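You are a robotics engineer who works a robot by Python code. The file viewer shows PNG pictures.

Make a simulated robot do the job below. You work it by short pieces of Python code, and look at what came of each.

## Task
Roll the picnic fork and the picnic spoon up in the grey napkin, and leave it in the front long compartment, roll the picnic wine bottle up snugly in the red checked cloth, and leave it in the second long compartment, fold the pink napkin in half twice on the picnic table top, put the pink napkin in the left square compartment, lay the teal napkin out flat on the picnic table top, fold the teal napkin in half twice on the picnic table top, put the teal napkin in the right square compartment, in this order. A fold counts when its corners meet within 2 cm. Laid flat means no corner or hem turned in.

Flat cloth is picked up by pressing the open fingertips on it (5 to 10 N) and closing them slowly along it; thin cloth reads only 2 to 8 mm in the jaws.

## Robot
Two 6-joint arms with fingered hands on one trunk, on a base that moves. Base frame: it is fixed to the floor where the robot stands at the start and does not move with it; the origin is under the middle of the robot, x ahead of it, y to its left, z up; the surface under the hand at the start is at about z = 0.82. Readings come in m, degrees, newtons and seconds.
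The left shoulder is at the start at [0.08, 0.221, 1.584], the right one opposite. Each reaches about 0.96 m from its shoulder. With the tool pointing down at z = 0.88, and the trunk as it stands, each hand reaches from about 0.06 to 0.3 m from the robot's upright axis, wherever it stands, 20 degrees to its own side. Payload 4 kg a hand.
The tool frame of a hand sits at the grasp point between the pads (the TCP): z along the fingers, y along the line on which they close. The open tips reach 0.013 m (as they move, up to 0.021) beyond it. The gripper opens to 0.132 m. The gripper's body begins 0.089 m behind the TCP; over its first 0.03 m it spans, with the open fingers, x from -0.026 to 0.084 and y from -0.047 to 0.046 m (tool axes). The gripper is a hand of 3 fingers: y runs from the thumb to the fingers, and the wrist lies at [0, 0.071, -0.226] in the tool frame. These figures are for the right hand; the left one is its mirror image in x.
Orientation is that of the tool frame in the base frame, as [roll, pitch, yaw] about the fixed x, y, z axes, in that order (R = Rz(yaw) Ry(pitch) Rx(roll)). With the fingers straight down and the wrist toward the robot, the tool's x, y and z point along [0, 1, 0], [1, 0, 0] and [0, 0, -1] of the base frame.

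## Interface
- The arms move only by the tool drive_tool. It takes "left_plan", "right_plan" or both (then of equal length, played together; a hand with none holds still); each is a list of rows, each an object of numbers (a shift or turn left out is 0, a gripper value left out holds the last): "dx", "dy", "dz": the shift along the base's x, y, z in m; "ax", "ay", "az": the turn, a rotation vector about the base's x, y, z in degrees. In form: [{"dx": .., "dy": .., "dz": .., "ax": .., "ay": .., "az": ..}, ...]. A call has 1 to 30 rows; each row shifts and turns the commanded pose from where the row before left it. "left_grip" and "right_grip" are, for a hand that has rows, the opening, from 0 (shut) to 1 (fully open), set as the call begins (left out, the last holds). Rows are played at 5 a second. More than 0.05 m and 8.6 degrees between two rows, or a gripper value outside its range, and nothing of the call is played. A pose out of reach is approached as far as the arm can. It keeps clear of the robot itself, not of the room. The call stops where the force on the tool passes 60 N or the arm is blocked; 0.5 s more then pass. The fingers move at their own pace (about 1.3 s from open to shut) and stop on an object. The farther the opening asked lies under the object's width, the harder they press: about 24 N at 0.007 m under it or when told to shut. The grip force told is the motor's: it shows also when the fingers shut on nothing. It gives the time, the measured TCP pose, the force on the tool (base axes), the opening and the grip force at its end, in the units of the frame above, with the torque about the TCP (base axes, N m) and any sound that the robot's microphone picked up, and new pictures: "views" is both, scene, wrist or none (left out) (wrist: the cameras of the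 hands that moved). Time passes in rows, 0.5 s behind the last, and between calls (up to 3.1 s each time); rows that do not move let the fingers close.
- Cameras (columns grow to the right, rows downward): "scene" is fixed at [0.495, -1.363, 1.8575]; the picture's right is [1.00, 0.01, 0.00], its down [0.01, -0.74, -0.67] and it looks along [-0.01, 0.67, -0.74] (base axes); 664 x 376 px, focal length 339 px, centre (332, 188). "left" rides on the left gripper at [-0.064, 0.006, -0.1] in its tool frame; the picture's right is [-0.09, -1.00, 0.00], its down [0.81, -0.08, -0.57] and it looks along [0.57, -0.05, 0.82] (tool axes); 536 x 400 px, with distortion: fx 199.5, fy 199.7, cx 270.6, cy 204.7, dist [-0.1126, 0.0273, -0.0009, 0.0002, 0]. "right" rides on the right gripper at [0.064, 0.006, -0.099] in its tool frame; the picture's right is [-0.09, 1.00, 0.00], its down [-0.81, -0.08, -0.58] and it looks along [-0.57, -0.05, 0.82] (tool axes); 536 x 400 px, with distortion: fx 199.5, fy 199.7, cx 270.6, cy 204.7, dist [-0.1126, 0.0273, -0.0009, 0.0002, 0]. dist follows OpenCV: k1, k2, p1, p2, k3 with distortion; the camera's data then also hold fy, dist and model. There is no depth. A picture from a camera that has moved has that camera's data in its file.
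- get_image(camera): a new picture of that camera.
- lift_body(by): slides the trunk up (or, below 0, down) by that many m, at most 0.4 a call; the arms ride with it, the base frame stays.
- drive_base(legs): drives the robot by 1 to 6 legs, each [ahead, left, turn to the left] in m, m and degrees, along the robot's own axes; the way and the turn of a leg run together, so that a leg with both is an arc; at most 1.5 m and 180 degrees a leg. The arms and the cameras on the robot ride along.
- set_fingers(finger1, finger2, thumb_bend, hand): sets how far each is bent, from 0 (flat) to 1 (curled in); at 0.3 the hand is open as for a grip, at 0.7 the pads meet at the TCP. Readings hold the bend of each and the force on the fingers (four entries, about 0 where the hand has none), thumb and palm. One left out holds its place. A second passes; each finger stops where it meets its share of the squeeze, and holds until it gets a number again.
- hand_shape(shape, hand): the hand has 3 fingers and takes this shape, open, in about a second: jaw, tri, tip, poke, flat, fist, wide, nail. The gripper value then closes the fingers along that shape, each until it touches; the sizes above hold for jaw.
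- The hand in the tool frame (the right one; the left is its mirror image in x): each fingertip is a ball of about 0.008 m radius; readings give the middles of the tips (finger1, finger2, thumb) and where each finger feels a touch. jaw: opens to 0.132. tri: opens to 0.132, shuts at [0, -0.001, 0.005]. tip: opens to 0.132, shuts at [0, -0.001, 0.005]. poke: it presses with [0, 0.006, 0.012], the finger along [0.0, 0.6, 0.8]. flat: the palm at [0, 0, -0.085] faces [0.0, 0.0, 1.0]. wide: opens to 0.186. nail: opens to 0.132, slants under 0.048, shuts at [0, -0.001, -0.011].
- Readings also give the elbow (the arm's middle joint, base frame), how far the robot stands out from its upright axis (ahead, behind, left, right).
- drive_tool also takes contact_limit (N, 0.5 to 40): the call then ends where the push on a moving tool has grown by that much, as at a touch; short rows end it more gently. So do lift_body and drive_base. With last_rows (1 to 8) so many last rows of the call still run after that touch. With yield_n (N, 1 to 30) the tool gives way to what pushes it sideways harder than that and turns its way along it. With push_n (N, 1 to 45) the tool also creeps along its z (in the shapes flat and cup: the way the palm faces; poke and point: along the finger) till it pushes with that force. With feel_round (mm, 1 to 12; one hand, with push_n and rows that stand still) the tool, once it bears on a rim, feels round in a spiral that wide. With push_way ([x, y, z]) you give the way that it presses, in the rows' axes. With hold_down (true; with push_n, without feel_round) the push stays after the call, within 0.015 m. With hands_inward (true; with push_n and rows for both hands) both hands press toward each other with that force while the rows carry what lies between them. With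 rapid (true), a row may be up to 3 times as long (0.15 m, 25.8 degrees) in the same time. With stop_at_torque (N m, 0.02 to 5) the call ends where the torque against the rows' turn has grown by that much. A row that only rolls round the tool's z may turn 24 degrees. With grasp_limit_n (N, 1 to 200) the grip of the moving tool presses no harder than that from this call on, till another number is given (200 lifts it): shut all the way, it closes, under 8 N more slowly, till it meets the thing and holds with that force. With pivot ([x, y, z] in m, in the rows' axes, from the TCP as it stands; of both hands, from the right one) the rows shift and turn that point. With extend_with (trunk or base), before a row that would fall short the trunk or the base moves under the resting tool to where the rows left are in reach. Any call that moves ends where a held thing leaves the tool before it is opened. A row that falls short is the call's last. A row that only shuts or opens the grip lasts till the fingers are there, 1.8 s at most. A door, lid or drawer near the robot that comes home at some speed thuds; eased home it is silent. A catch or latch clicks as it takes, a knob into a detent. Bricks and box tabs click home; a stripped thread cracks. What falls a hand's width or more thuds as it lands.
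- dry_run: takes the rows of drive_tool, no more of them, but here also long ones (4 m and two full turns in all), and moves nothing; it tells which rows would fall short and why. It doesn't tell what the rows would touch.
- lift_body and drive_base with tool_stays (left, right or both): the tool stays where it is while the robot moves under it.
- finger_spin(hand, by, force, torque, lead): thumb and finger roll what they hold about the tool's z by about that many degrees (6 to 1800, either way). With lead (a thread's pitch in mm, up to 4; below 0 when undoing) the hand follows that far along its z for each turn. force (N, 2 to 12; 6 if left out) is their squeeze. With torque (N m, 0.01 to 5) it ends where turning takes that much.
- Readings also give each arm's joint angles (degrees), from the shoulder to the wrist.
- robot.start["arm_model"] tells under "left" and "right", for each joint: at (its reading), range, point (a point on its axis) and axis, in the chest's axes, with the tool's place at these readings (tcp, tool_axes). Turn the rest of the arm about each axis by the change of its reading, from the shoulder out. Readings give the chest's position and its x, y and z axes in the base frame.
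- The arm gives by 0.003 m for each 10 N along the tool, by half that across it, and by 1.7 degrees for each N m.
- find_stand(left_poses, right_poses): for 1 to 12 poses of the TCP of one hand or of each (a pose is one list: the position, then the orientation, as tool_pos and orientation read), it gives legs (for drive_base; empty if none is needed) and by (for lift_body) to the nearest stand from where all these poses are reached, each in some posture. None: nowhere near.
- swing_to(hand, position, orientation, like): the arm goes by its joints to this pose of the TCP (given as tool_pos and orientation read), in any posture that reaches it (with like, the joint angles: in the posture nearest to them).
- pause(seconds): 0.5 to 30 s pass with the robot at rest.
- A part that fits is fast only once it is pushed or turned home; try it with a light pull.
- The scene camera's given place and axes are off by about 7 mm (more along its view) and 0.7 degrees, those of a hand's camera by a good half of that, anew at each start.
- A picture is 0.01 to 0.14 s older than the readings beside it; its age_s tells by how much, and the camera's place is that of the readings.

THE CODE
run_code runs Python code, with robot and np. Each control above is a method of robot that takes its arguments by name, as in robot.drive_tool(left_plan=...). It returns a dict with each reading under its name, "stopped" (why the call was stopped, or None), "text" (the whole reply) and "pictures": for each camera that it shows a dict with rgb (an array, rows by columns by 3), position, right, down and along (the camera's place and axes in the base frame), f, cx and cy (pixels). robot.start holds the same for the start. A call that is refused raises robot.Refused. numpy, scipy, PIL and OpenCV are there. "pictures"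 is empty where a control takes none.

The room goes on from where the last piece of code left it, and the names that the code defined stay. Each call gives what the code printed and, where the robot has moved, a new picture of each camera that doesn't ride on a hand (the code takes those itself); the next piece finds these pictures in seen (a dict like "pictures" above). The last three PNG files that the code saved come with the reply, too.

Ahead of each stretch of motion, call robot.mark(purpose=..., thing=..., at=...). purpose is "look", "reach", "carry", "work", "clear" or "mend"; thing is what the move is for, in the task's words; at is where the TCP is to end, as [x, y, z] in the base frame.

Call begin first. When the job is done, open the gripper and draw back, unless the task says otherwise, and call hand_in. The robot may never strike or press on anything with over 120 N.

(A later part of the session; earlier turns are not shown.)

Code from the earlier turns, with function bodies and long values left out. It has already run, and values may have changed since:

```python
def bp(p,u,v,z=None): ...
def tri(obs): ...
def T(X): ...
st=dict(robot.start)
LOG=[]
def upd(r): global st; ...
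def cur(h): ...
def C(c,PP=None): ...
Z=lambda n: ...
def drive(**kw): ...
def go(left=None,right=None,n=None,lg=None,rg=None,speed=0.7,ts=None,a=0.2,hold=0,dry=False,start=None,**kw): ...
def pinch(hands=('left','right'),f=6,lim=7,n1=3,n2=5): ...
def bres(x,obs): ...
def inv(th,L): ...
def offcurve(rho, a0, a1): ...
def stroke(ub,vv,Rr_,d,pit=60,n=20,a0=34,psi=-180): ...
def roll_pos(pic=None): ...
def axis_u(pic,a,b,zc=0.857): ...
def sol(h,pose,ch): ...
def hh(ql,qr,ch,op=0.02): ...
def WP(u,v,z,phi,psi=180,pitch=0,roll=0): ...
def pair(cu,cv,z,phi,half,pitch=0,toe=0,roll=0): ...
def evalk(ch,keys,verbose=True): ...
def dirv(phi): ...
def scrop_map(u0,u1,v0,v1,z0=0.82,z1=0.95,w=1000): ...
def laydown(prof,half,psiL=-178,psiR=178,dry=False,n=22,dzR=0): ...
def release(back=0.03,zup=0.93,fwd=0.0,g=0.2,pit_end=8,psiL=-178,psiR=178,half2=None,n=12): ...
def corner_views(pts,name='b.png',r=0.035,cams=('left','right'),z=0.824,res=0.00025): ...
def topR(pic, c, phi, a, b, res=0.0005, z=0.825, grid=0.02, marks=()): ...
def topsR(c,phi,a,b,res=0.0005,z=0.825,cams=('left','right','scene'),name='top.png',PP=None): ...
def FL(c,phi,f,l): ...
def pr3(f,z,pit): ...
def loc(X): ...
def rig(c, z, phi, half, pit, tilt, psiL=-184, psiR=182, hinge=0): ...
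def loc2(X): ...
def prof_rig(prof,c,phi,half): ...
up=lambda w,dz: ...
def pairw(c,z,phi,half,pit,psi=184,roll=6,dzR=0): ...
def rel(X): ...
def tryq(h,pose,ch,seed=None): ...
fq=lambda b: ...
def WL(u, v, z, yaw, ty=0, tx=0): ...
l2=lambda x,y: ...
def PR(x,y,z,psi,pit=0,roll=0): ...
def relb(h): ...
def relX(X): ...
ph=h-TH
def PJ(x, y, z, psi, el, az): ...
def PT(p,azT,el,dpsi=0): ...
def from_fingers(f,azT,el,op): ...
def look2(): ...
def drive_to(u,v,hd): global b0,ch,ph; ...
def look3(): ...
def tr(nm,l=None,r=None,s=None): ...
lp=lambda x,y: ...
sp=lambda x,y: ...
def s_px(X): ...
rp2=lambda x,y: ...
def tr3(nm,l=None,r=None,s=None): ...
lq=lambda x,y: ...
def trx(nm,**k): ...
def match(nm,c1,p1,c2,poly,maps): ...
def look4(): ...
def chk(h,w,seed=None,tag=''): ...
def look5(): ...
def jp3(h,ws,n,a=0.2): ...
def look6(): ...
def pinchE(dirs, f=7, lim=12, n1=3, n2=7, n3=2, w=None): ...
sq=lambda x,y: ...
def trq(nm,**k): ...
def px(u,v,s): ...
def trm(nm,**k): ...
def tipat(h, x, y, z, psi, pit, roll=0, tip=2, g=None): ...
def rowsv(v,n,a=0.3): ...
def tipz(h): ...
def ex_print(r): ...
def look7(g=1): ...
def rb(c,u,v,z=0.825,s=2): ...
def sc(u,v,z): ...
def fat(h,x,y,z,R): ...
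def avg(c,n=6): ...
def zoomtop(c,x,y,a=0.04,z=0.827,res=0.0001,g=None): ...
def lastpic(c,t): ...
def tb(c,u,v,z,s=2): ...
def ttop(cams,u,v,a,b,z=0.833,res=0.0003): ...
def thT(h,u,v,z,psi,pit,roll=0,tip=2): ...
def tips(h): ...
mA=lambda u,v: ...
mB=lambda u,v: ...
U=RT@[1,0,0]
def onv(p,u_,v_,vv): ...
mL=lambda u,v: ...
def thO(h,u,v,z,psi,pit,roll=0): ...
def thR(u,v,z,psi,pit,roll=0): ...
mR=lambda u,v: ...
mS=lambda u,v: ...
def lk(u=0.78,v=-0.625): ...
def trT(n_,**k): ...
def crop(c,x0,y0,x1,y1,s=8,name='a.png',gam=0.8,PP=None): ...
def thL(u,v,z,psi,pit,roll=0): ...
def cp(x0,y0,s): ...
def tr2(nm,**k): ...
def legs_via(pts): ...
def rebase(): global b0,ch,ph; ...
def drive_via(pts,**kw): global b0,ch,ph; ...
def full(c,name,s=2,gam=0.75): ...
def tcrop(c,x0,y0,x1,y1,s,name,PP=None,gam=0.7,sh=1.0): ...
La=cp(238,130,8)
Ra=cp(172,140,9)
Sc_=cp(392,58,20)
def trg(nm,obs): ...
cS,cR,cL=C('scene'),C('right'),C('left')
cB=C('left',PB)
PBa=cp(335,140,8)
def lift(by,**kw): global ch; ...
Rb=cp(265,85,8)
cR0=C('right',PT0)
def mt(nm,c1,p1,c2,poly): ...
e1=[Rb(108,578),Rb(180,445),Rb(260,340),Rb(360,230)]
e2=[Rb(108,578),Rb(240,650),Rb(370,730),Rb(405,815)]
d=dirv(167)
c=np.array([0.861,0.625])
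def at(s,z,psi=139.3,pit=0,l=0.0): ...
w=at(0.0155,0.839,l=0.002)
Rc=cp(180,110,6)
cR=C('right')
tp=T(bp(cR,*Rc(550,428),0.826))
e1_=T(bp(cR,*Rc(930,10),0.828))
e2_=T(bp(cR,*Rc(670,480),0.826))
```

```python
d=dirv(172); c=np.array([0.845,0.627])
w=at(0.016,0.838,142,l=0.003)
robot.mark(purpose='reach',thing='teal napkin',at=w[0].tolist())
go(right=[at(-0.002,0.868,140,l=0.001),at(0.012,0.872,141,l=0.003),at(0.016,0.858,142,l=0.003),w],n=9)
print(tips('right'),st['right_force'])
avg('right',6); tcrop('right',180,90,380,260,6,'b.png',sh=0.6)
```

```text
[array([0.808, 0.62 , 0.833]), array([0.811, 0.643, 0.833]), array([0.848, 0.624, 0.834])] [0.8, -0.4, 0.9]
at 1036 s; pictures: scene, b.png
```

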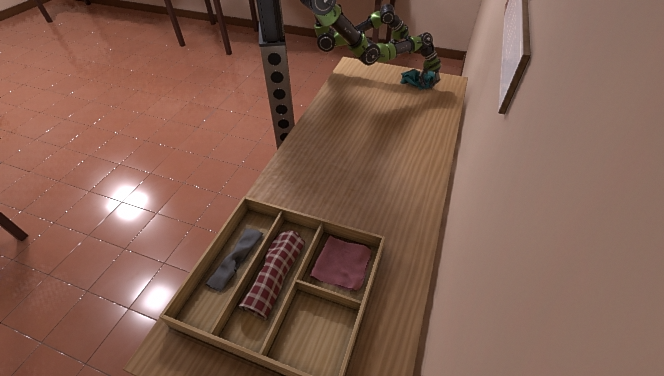

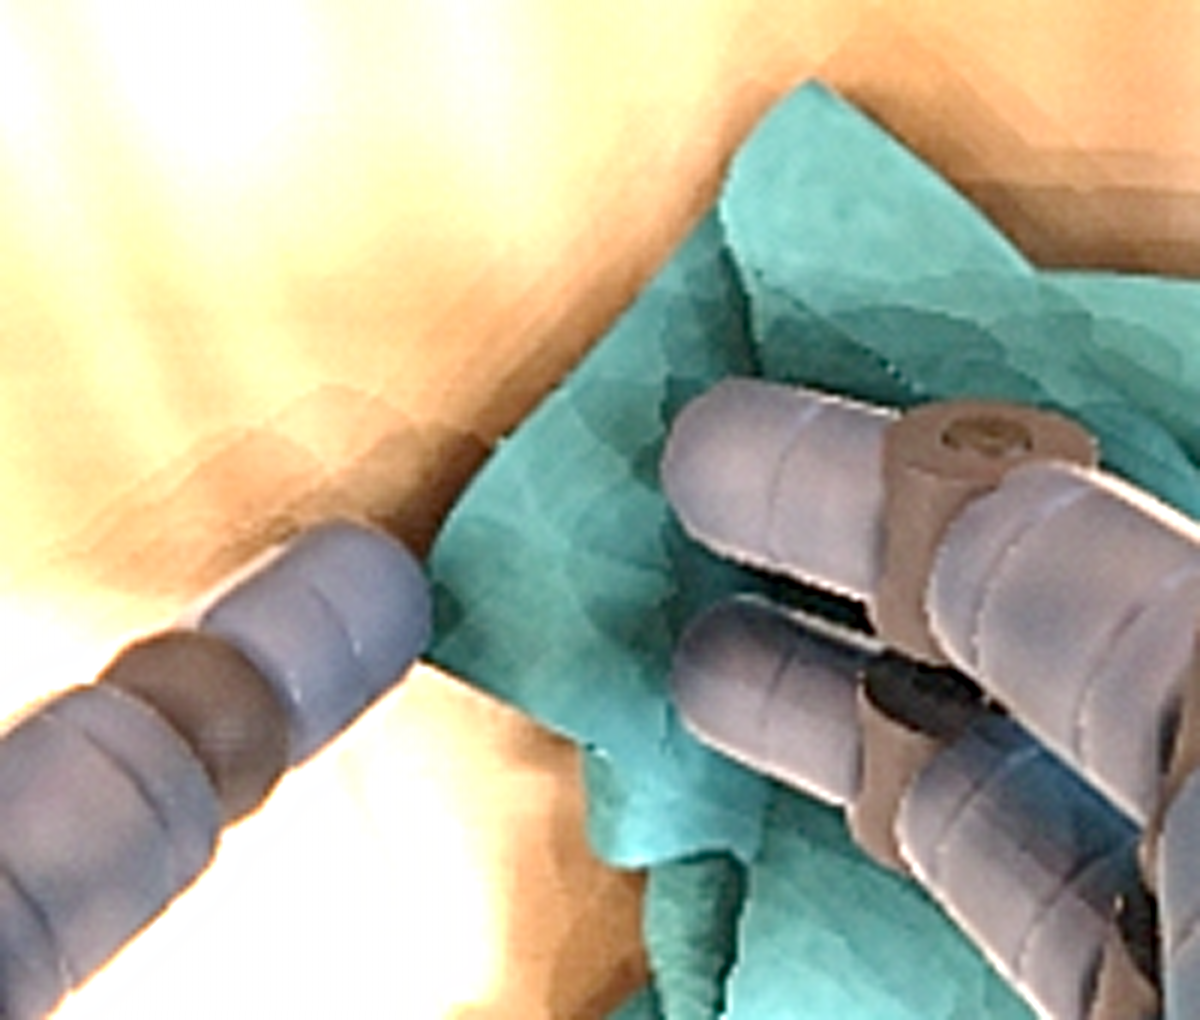

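```python
robot.mark(purpose='work',thing='teal napkin',at=cur('right')[0].tolist())
pinch(hands=('right',),f=6,lim=7,n1=3,n2=5)
avg('right',4); tcrop('right',180,90,380,260,5,'a.png',sh=0.6)
p,R=cur('right')
go(right=[(p+np.array([0,0,0.05])+0.0*U,R)],n=5,rg=0,grasp_limit_n=12)
print(st['right_opening'],st['right_grip_force'])
avg('right',4); full('right','b.png')
```

```text
pressed [(array([0.828, 0.628, 0.837]), 3.6)]
0.0 12.3
at 1040 s; pictures: scene, a.png, b.png
```

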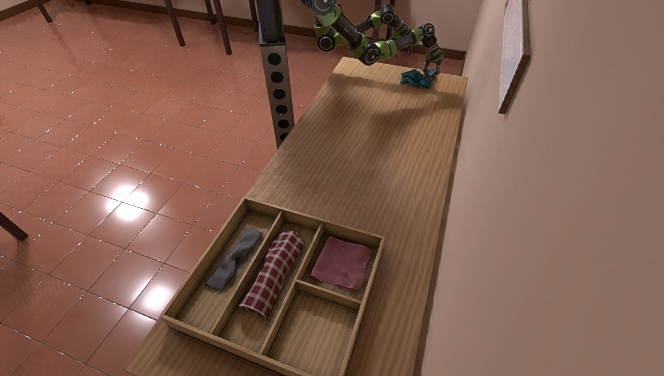

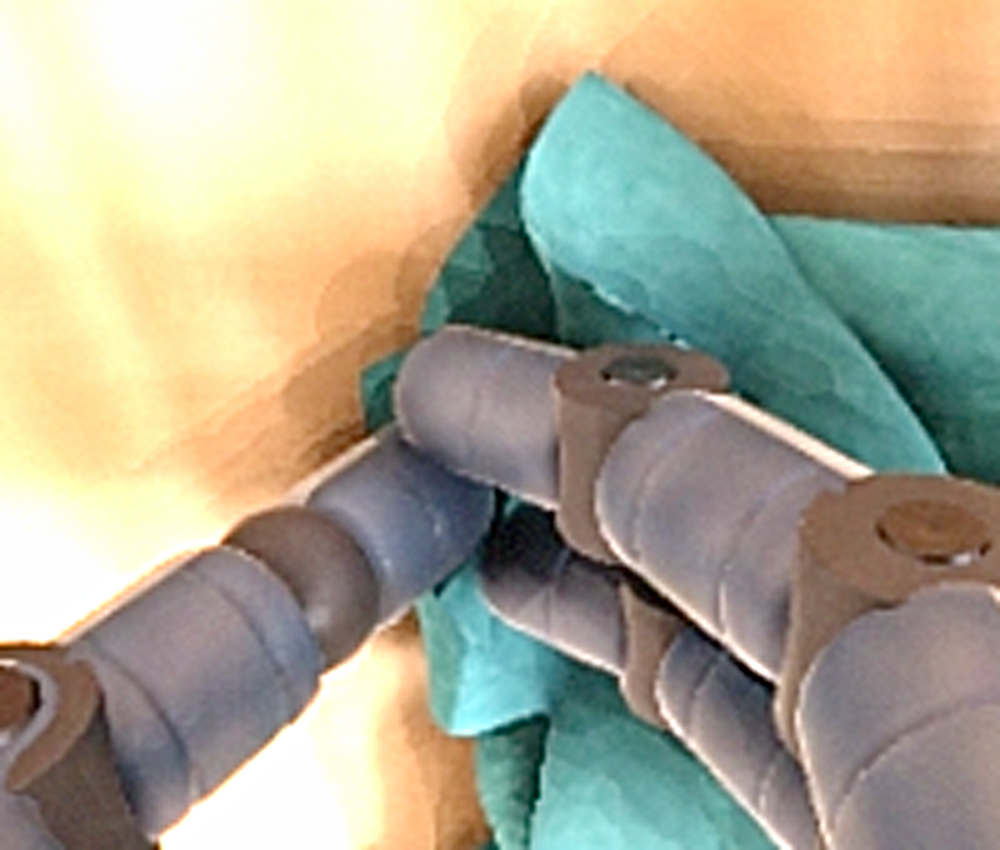

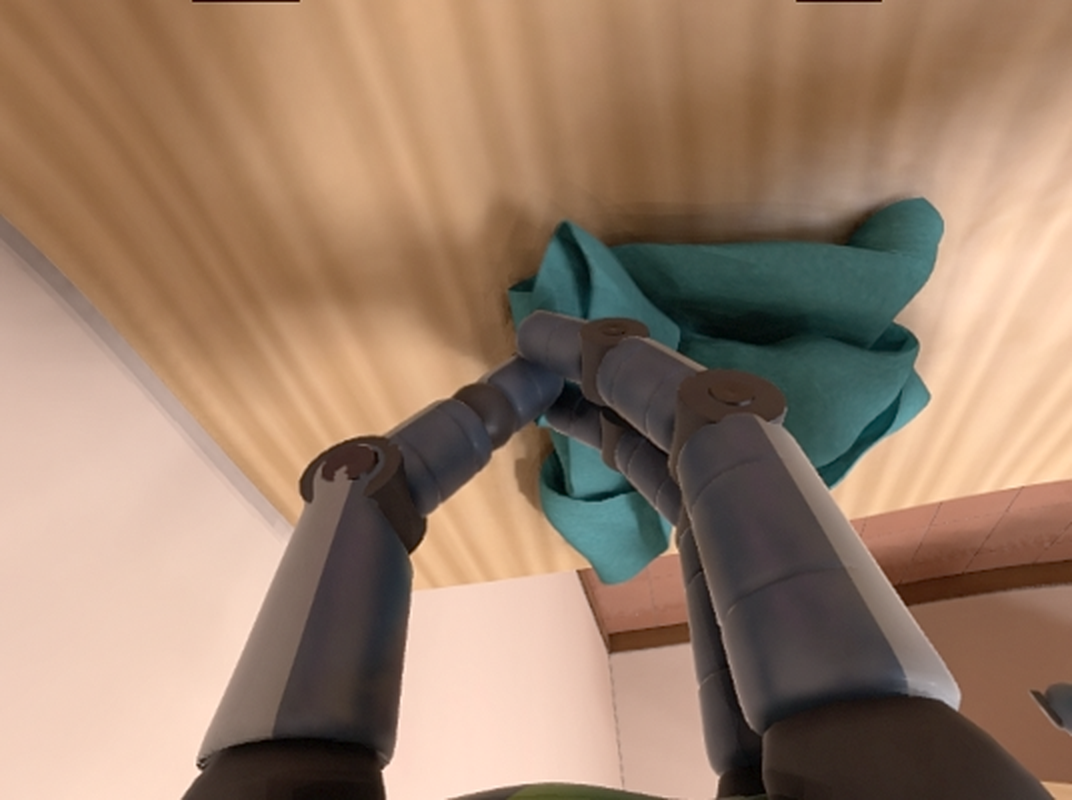

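```python
robot.mark(purpose='mend',thing='teal napkin',at=cur('right')[0].tolist())
p,R=cur('right')
go(right=[(p+0.012*U+np.array([0,0,-0.005]),R)],n=3,rg=0.35)
avg('right',10); avg('left',10); tcrop('right',200,90,400,300,5,'b.png',sh=0.6); tcrop('left',238,130,420,295,6,'a.png')
```

```text
at 1041 s; pictures: scene, b.png, a.png
```

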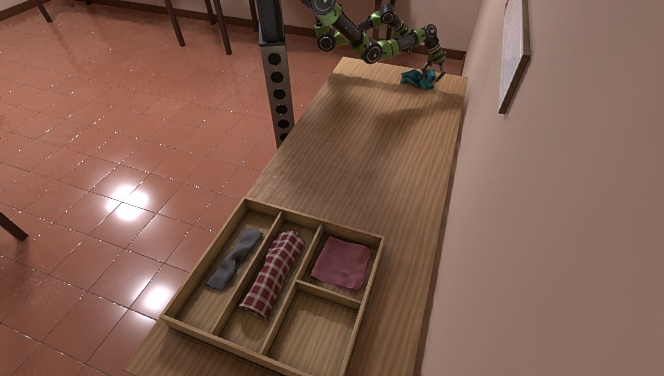

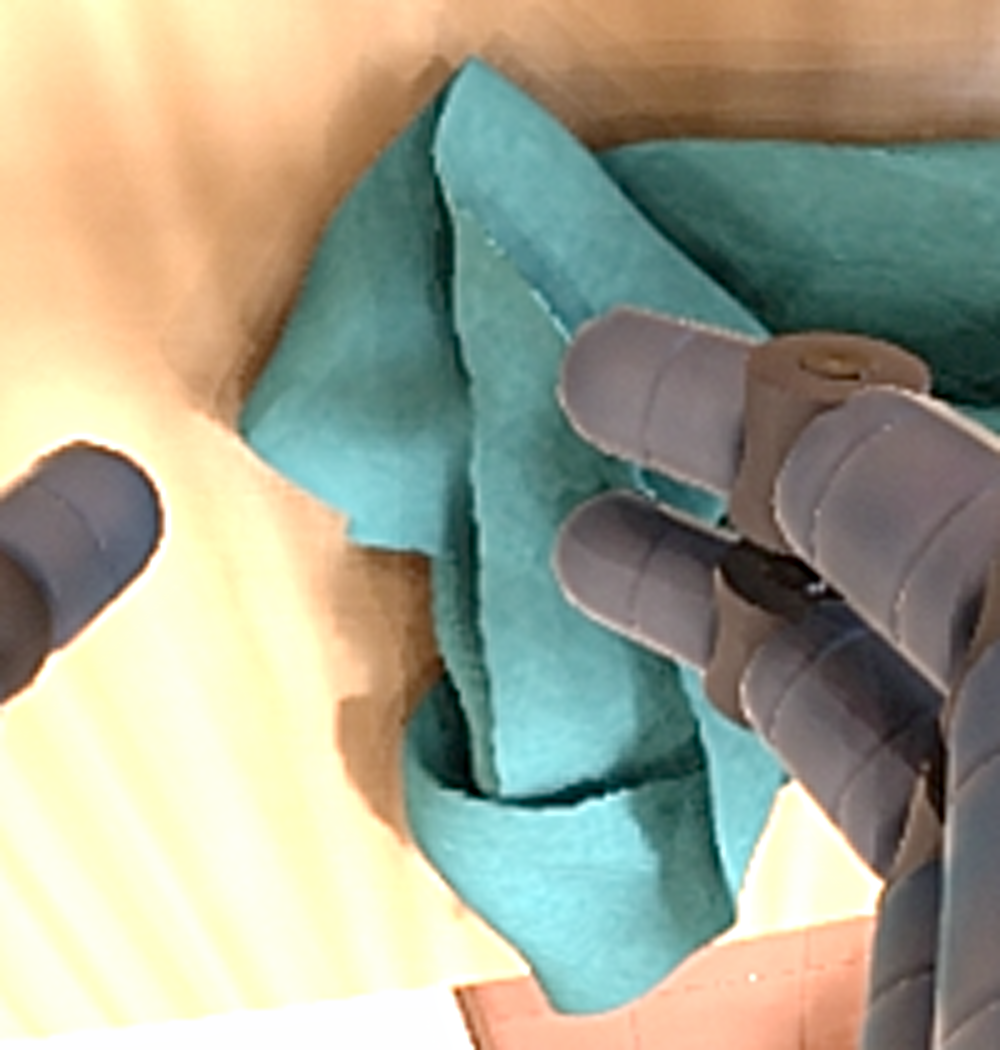

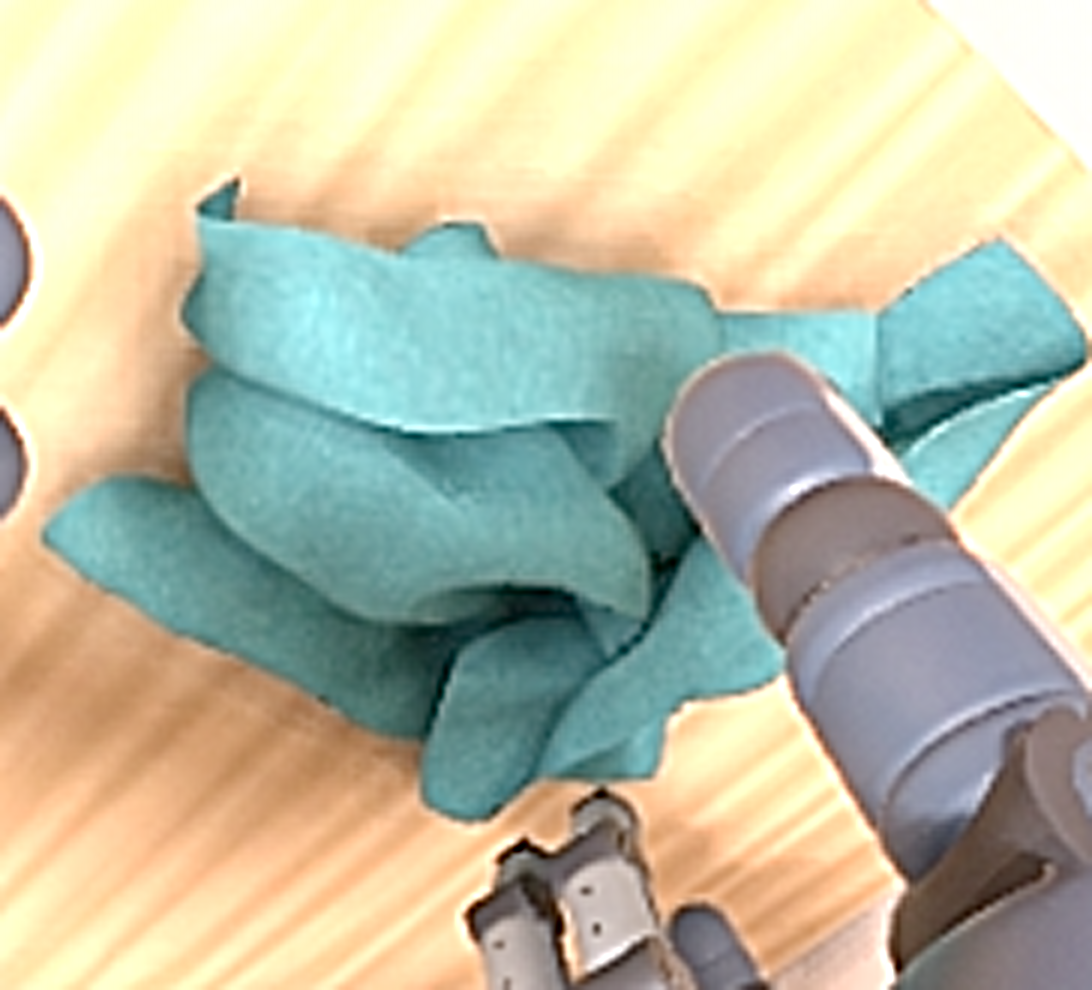

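```python
Rd=cp(200,90,5); cR=C('right')
for nm,q,z in [('tip',(243,425),0.826),('tip',(243,425),0.832),('e1',(335,215),0.83),('e1b',(440,95),0.83),('e2',(350,515),0.828),('flap',(470,400),0.85),('flap2',(480,560),0.845)]:
    print(nm,np.round(T(bp(cR,*Rd(*q),z)),3))
print(T(cur('right')[0]), st['right_orientation'])
for r in LOG[-4:]: print(r.get('t'),r.get('right_tool_pos'),r.get('right_force'),r.get('right_finger forces'),r.get('right_opening'),r.get('right_fingertips'))
```

```text
tip [0.864 0.637 0.826]
tip [0.863 0.635 0.832]
e1 [0.839 0.606 0.83 ]
e1b [0.82  0.594 0.83 ]
e2 [0.851 0.658 0.828]
flap [0.826 0.631 0.85 ]
flap2 [0.83  0.662 0.845]
[0.841 0.628 0.881] [-179.5, -0.2, -119.1]
1036.3 [0.9866, 0.3258, 0.8374] [-0.5, -1.0, 3.6] [0.0, 0.1, 0.0, 0.0, 0.0, 0.0] 0.0234 [[0.0116, 0.0182, 0.0056], [-0.0121, 0.0191, 0.0053], [0.0005, -0.021, 0.0047]]
1038.2 [0.9872, 0.3258, 0.8381] [-1.3, 0.6, 6.1] [0.1, 0.0, 0.1, 0.0, 0.0, 0.0] 0.0 [[0.0116, 0.0024, 0.0062], [-0.0109, 0.0093, 0.0061], [0.0008, -0.0051, 0.0046]]
1039.8 [0.9889, 0.3242, 0.8858] [-0.2, 0.1, 0.8] [0.1, 0.1, 0.0, 0.0, 0.0, 0.0] 0.0 [[0.0124, 0.0011, 0.005], [-0.0112, 0.0063, 0.0058], [0.0, -0.0025, 0.0047]]
1041.1 [0.9988, 0.3215, 0.8811] [0.6, -0.3, 0.4] [0.0, 0.1, 0.0, 0.1, 0.0, 0.1] 0.0465 [[0.0127, 0.0312, 0.0052], [-0.0116, 0.0312, 0.0051], [-0.0004, -0.0321, 0.004]]
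at 1041 s; pictures: none, as the robot has not moved
```

```python
d=dirv(178); c=np.array([0.864,0.636])
w=at(0.021,0.839,149,-6,l=0.002)
robot.mark(purpose='reach',thing='teal napkin',at=w[0].tolist())
go(right=[at(0.017,0.862,147,-5,l=0.002),w],rg=0.14,n=6)
drive(right_plan=Z(4),push_n=7)
print(tips('right'),st['right_force'],st['right_finger forces'],T(cur('right')[0]))
avg('right',6); tcrop('right',180,90,380,260,6,'b.png',sh=0.6)
```

```text
[array([0.824, 0.625, 0.835]), array([0.826, 0.649, 0.833]), array([0.859, 0.635, 0.832])] [-0.2, -0.4, 3.3] [0.0, 0.1, 0.0, 0.0, 0.8, 0.0] [0.842 0.636 0.837]
at 1044 s; pictures: scene, b.png
```

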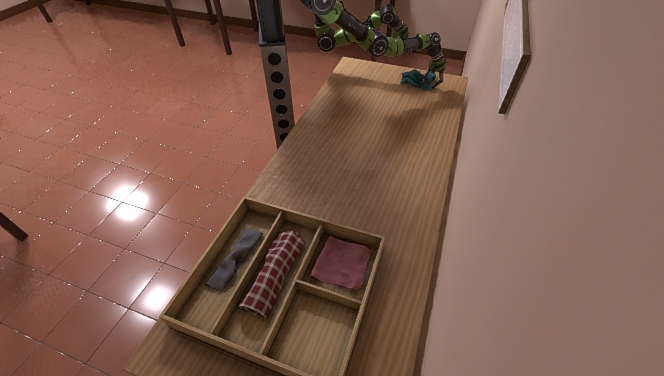

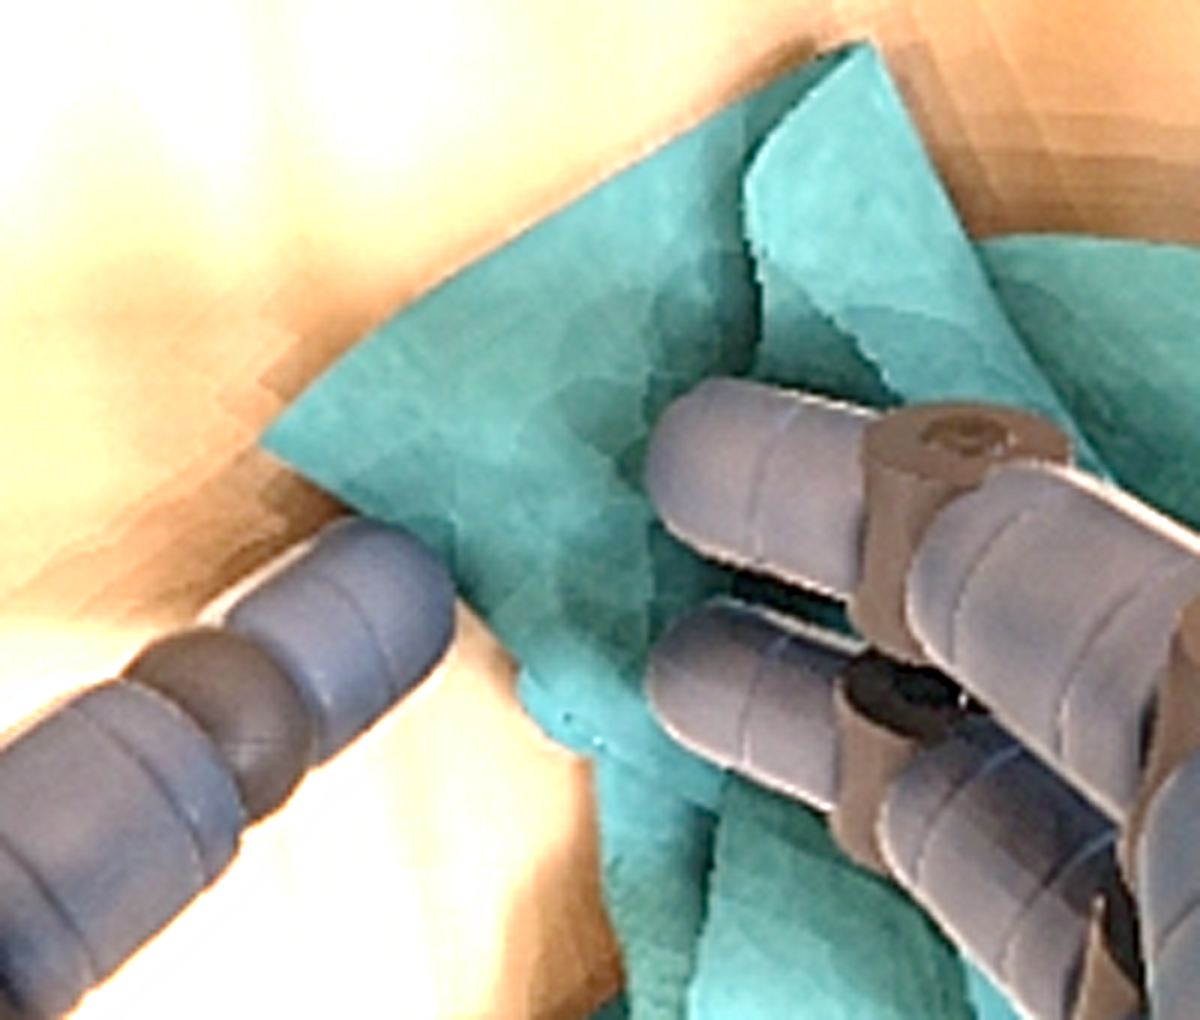

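```python
Re=cp(180,90,6); cR=C('right')
tp=T(bp(cR,*Re(262,440),0.826)); e1_=T(bp(cR,*Re(700,120),0.827)); e2_=T(bp(cR,*Re(520,665),0.826)); fl=T(bp(cR,*Re(757,330),0.838))
a1=np.degrees(np.arctan2(*(e1_-tp)[[1,0]]))%360; a2=np.degrees(np.arctan2(*(e2_-tp)[[1,0]]))%360
print(np.round(tp,3),a1,a2,np.round(fl,3))
bis=(a1+a2)/2; d=dirv(bis); c=tp[:2]; psi=bis-ph
w=at(0.0275,0.838,psi,-3); print(T(w[0]),psi)
p,R=cur('right')
go(right=[(p+np.array([0,0,0.016]),R),at(0.026,0.856,psi,-3),w],rg=0.16,n=7)
drive(right_plan=Z(4),push_n=8)
print(tips('right'),st['right_force'],st['right_finger forces'],T(cur('right')[0]))
avg('right',6); tcrop('right',180,90,380,260,6,'b.png',sh=0.6)
```

```text
[0.869 0.616 0.826] 205.67920259718437 123.85346605686806 [0.822 0.611 0.838]
[0.842 0.624 0.838] 137.06633432702623
[array([0.823, 0.615, 0.831]), array([0.829, 0.639, 0.83 ]), array([0.862, 0.616, 0.83 ])] [-1.1, -0.2, 8.7] [0.0, 0.1, 0.1, 0.0, 0.1, 0.0] [0.843 0.622 0.835]
at 1047 s; pictures: scene, b.png
```

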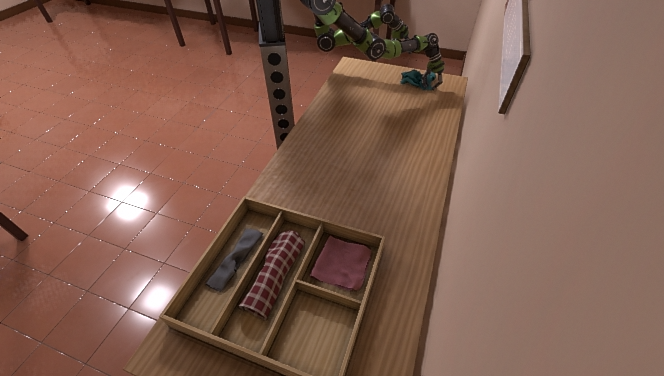

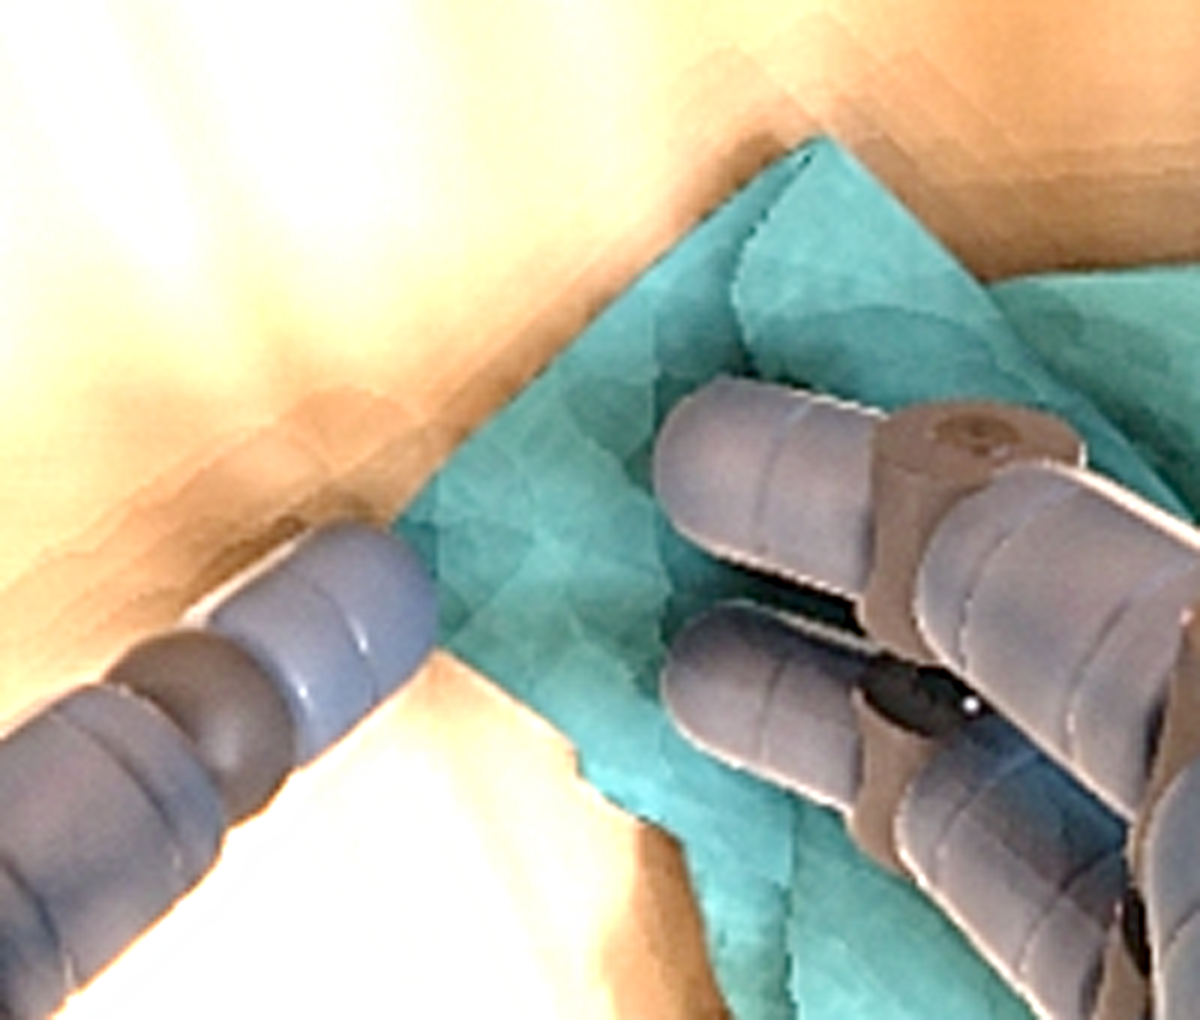

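```python
robot.mark(purpose='work',thing='teal napkin',at=cur('right')[0].tolist())
drive(right_plan=Z(1),push_n=8,hold_down=True)
upd(robot.set_fingers(finger1=0.73,finger2=0.73,hand='right'))
print(tips('right'),st['right_force'],st['right_finger forces'],st['right_bend'])
avg('right',6); tcrop('right',180,90,380,260,6,'b.png',sh=0.6)
```

```text
[array([0.836, 0.612, 0.833]), array([0.843, 0.635, 0.833]), array([0.862, 0.616, 0.83 ])] [0.6, -0.2, 4.1] [0.0, 0.1, 0.0, 0.0, 0.1, 0.0] [0.73, 0.72, 0.63]
at 1048 s; pictures: scene, b.png
```

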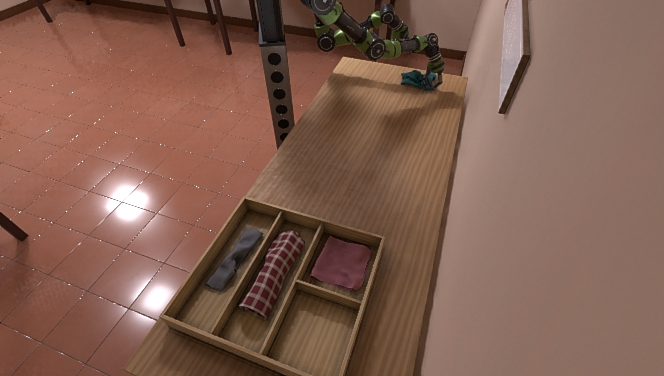

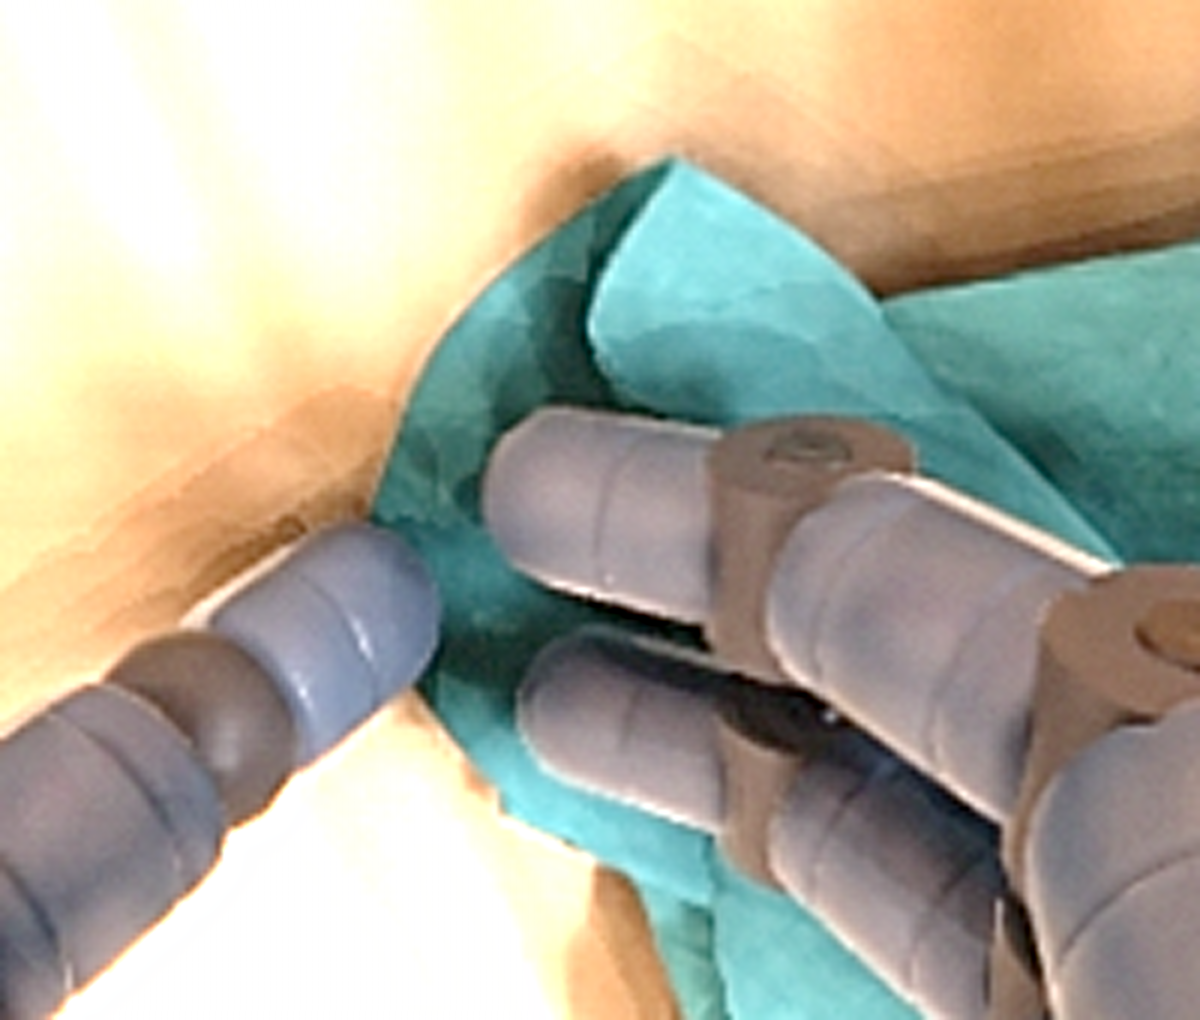

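```python
drive(right_plan=Z(5),right_grip=0,push_n=8,grasp_limit_n=7)
print(tips('right'),st['right_force'],st['right_finger forces'],st['right_opening'])
avg('right',6); tcrop('right',180,90,380,260,6,'b.png',sh=0.6)
```

```text
[array([0.841, 0.611, 0.832]), array([0.847, 0.634, 0.832]), array([0.851, 0.621, 0.833])] [-0.2, 0.5, 6.0] [0.1, 0.0, 0.0, 0.0, 0.1, 0.0] 0.0001
at 1050 s; pictures: scene, b.png
```

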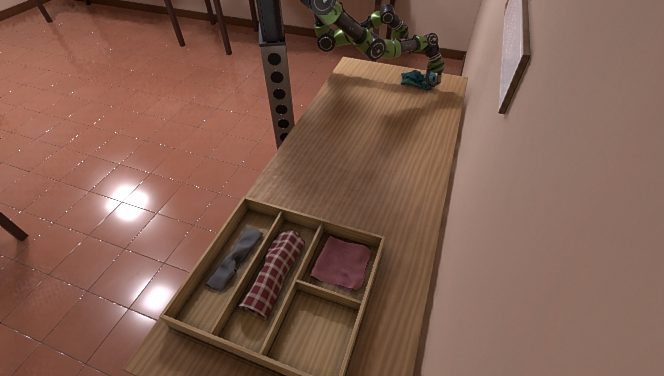

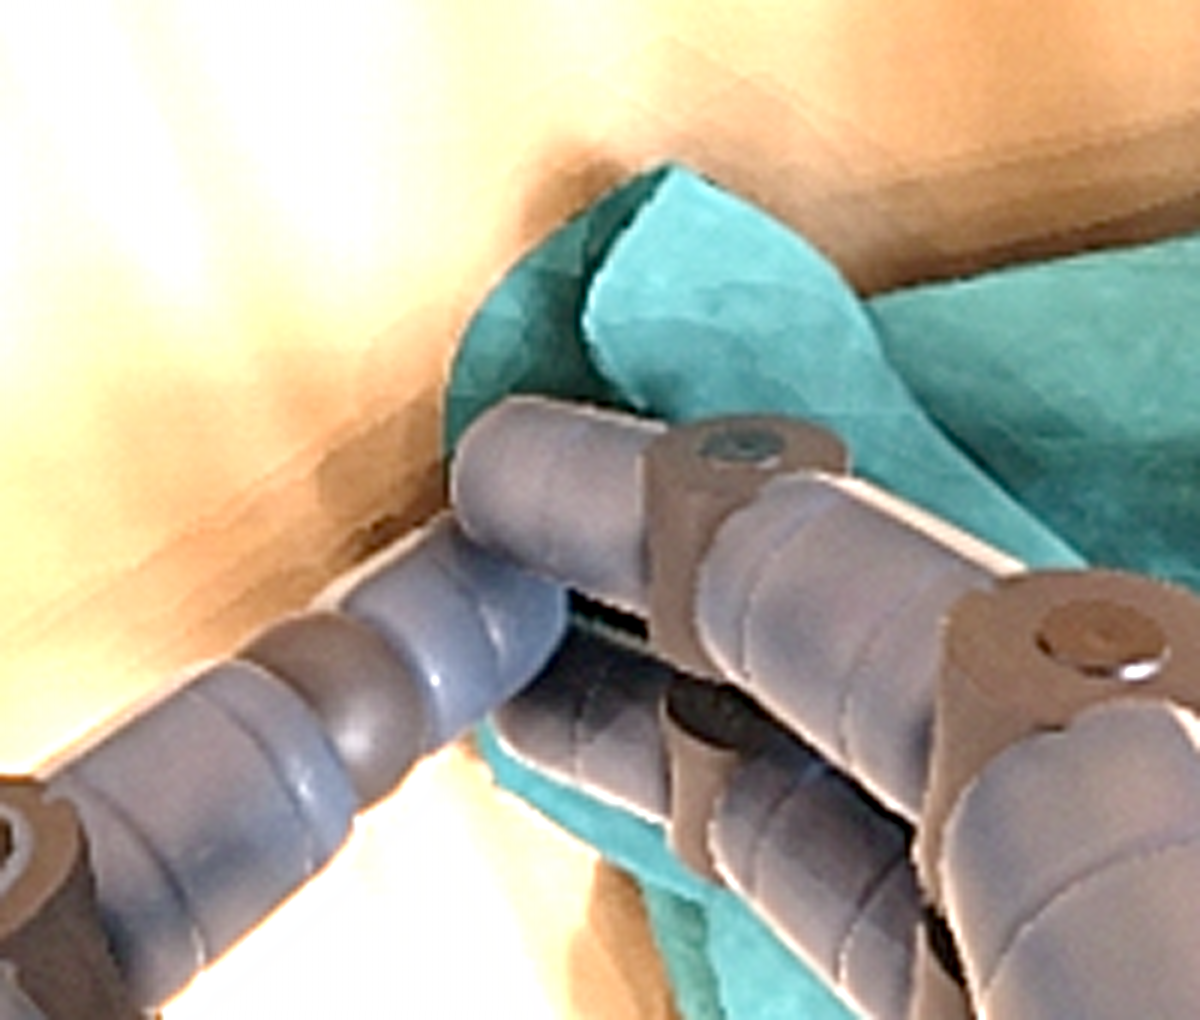

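```python
p,R=cur('right')
go(right=[(p+np.array([0,0,0.028]),R)],n=4)
print(st['right_opening'],st['right_finger forces'])
avg('right',6); avg('left',6); tcrop('right',180,90,380,300,5,'b.png',sh=0.6); tcrop('left',238,160,420,310,6,'a.png')
```

```text
0.0001 [0.0, 0.0, 0.0, 0.1, 0.0, 0.0]
at 1052 s; pictures: scene, b.png, a.png
```

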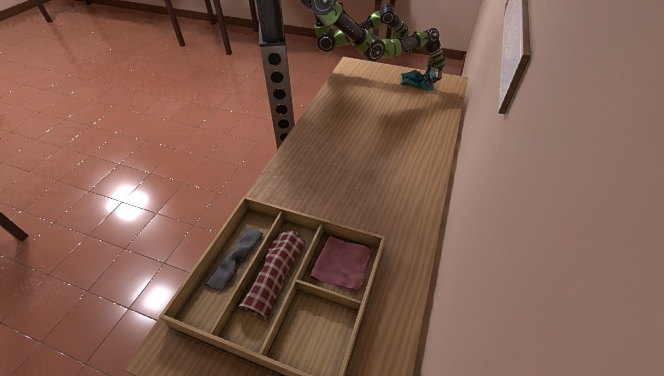

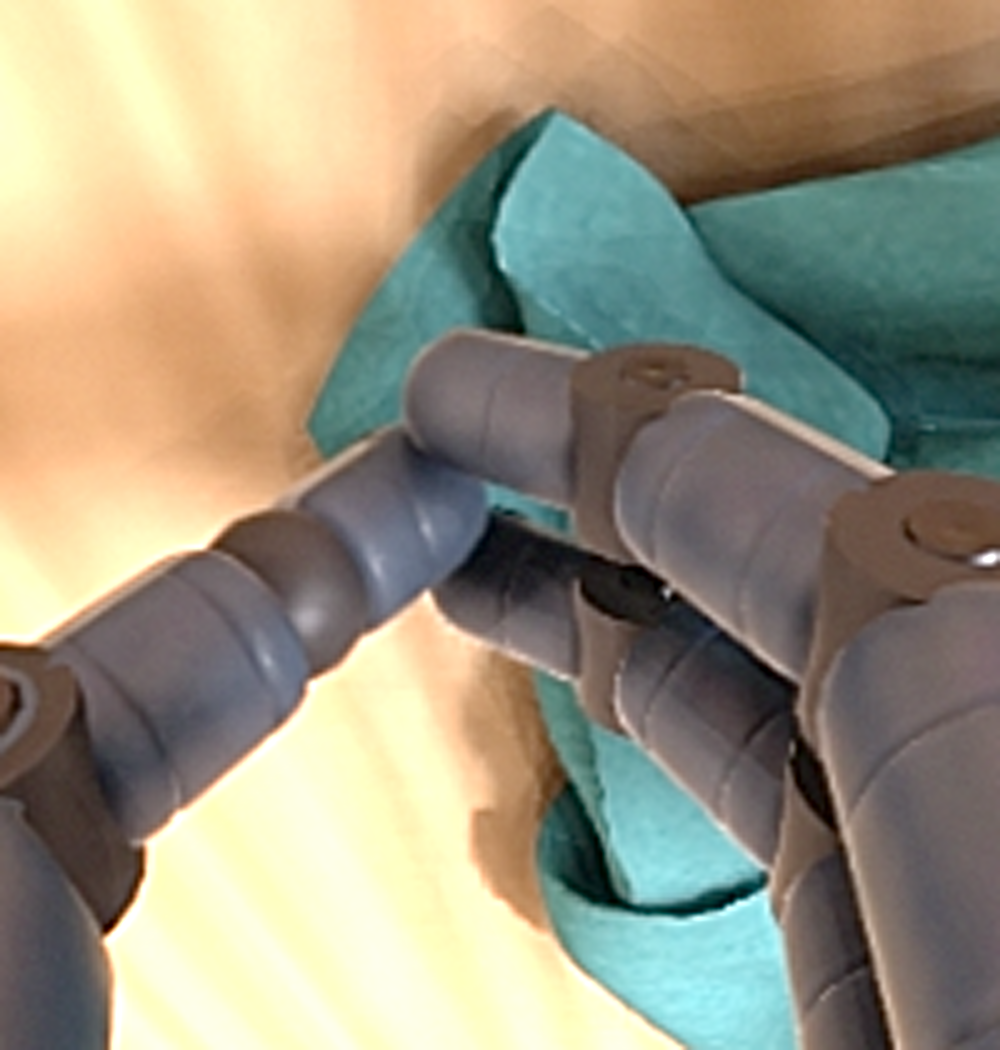

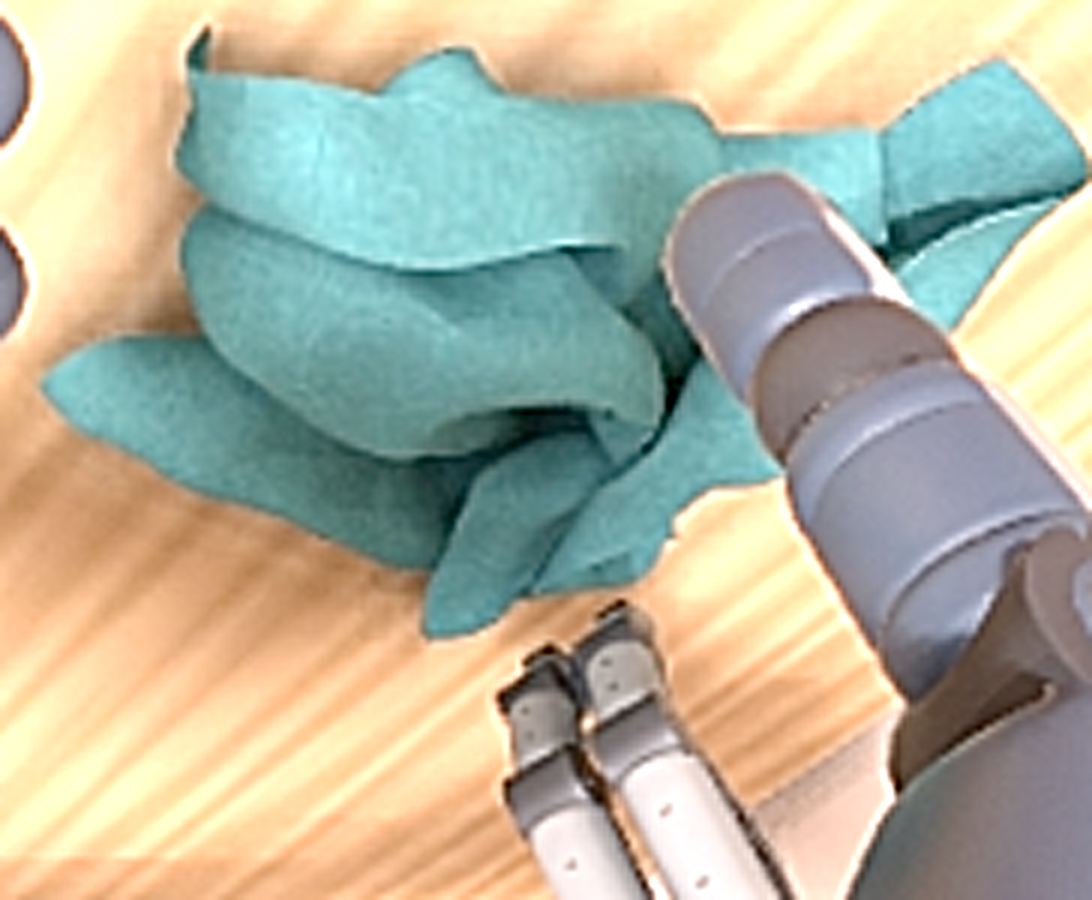

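```python
d=dirv(165); c=np.array([0.868,0.617])
w=at(0.044,0.84,138,-4)
robot.mark(purpose='reach',thing='teal napkin',at=w[0].tolist())
go(right=[at(0.036,0.885,138,-3),at(0.044,0.875,138,-4),w],rg=0.43,n=8)
drive(right_plan=Z(3),push_n=6)
print(tips('right'),st['right_force'])
avg('right',3); tcrop('right',160,90,400,300,4,'a.png',sh=0.6)
robot.mark(purpose='work',thing='teal napkin',at=cur('right')[0].tolist())
drive(right_plan=Z(6),right_grip=0,push_n=6,grasp_limit_n=12)
print(tips('right'),st['right_force'],st['right_opening'])
avg('right',4); tcrop('right',160,90,400,300,5,'b.png',sh=0.6)
```

```text
[array([0.79 , 0.623, 0.834]), array([0.795, 0.646, 0.833]), array([0.864, 0.617, 0.831])] [-1.1, -0.1, 4.6]
[array([0.81 , 0.619, 0.833]), array([0.815, 0.643, 0.831]), array([0.847, 0.623, 0.831])] [-0.1, 0.8, 6.9] 0.0185
at 1057 s; pictures: scene, a.png, b.png
```

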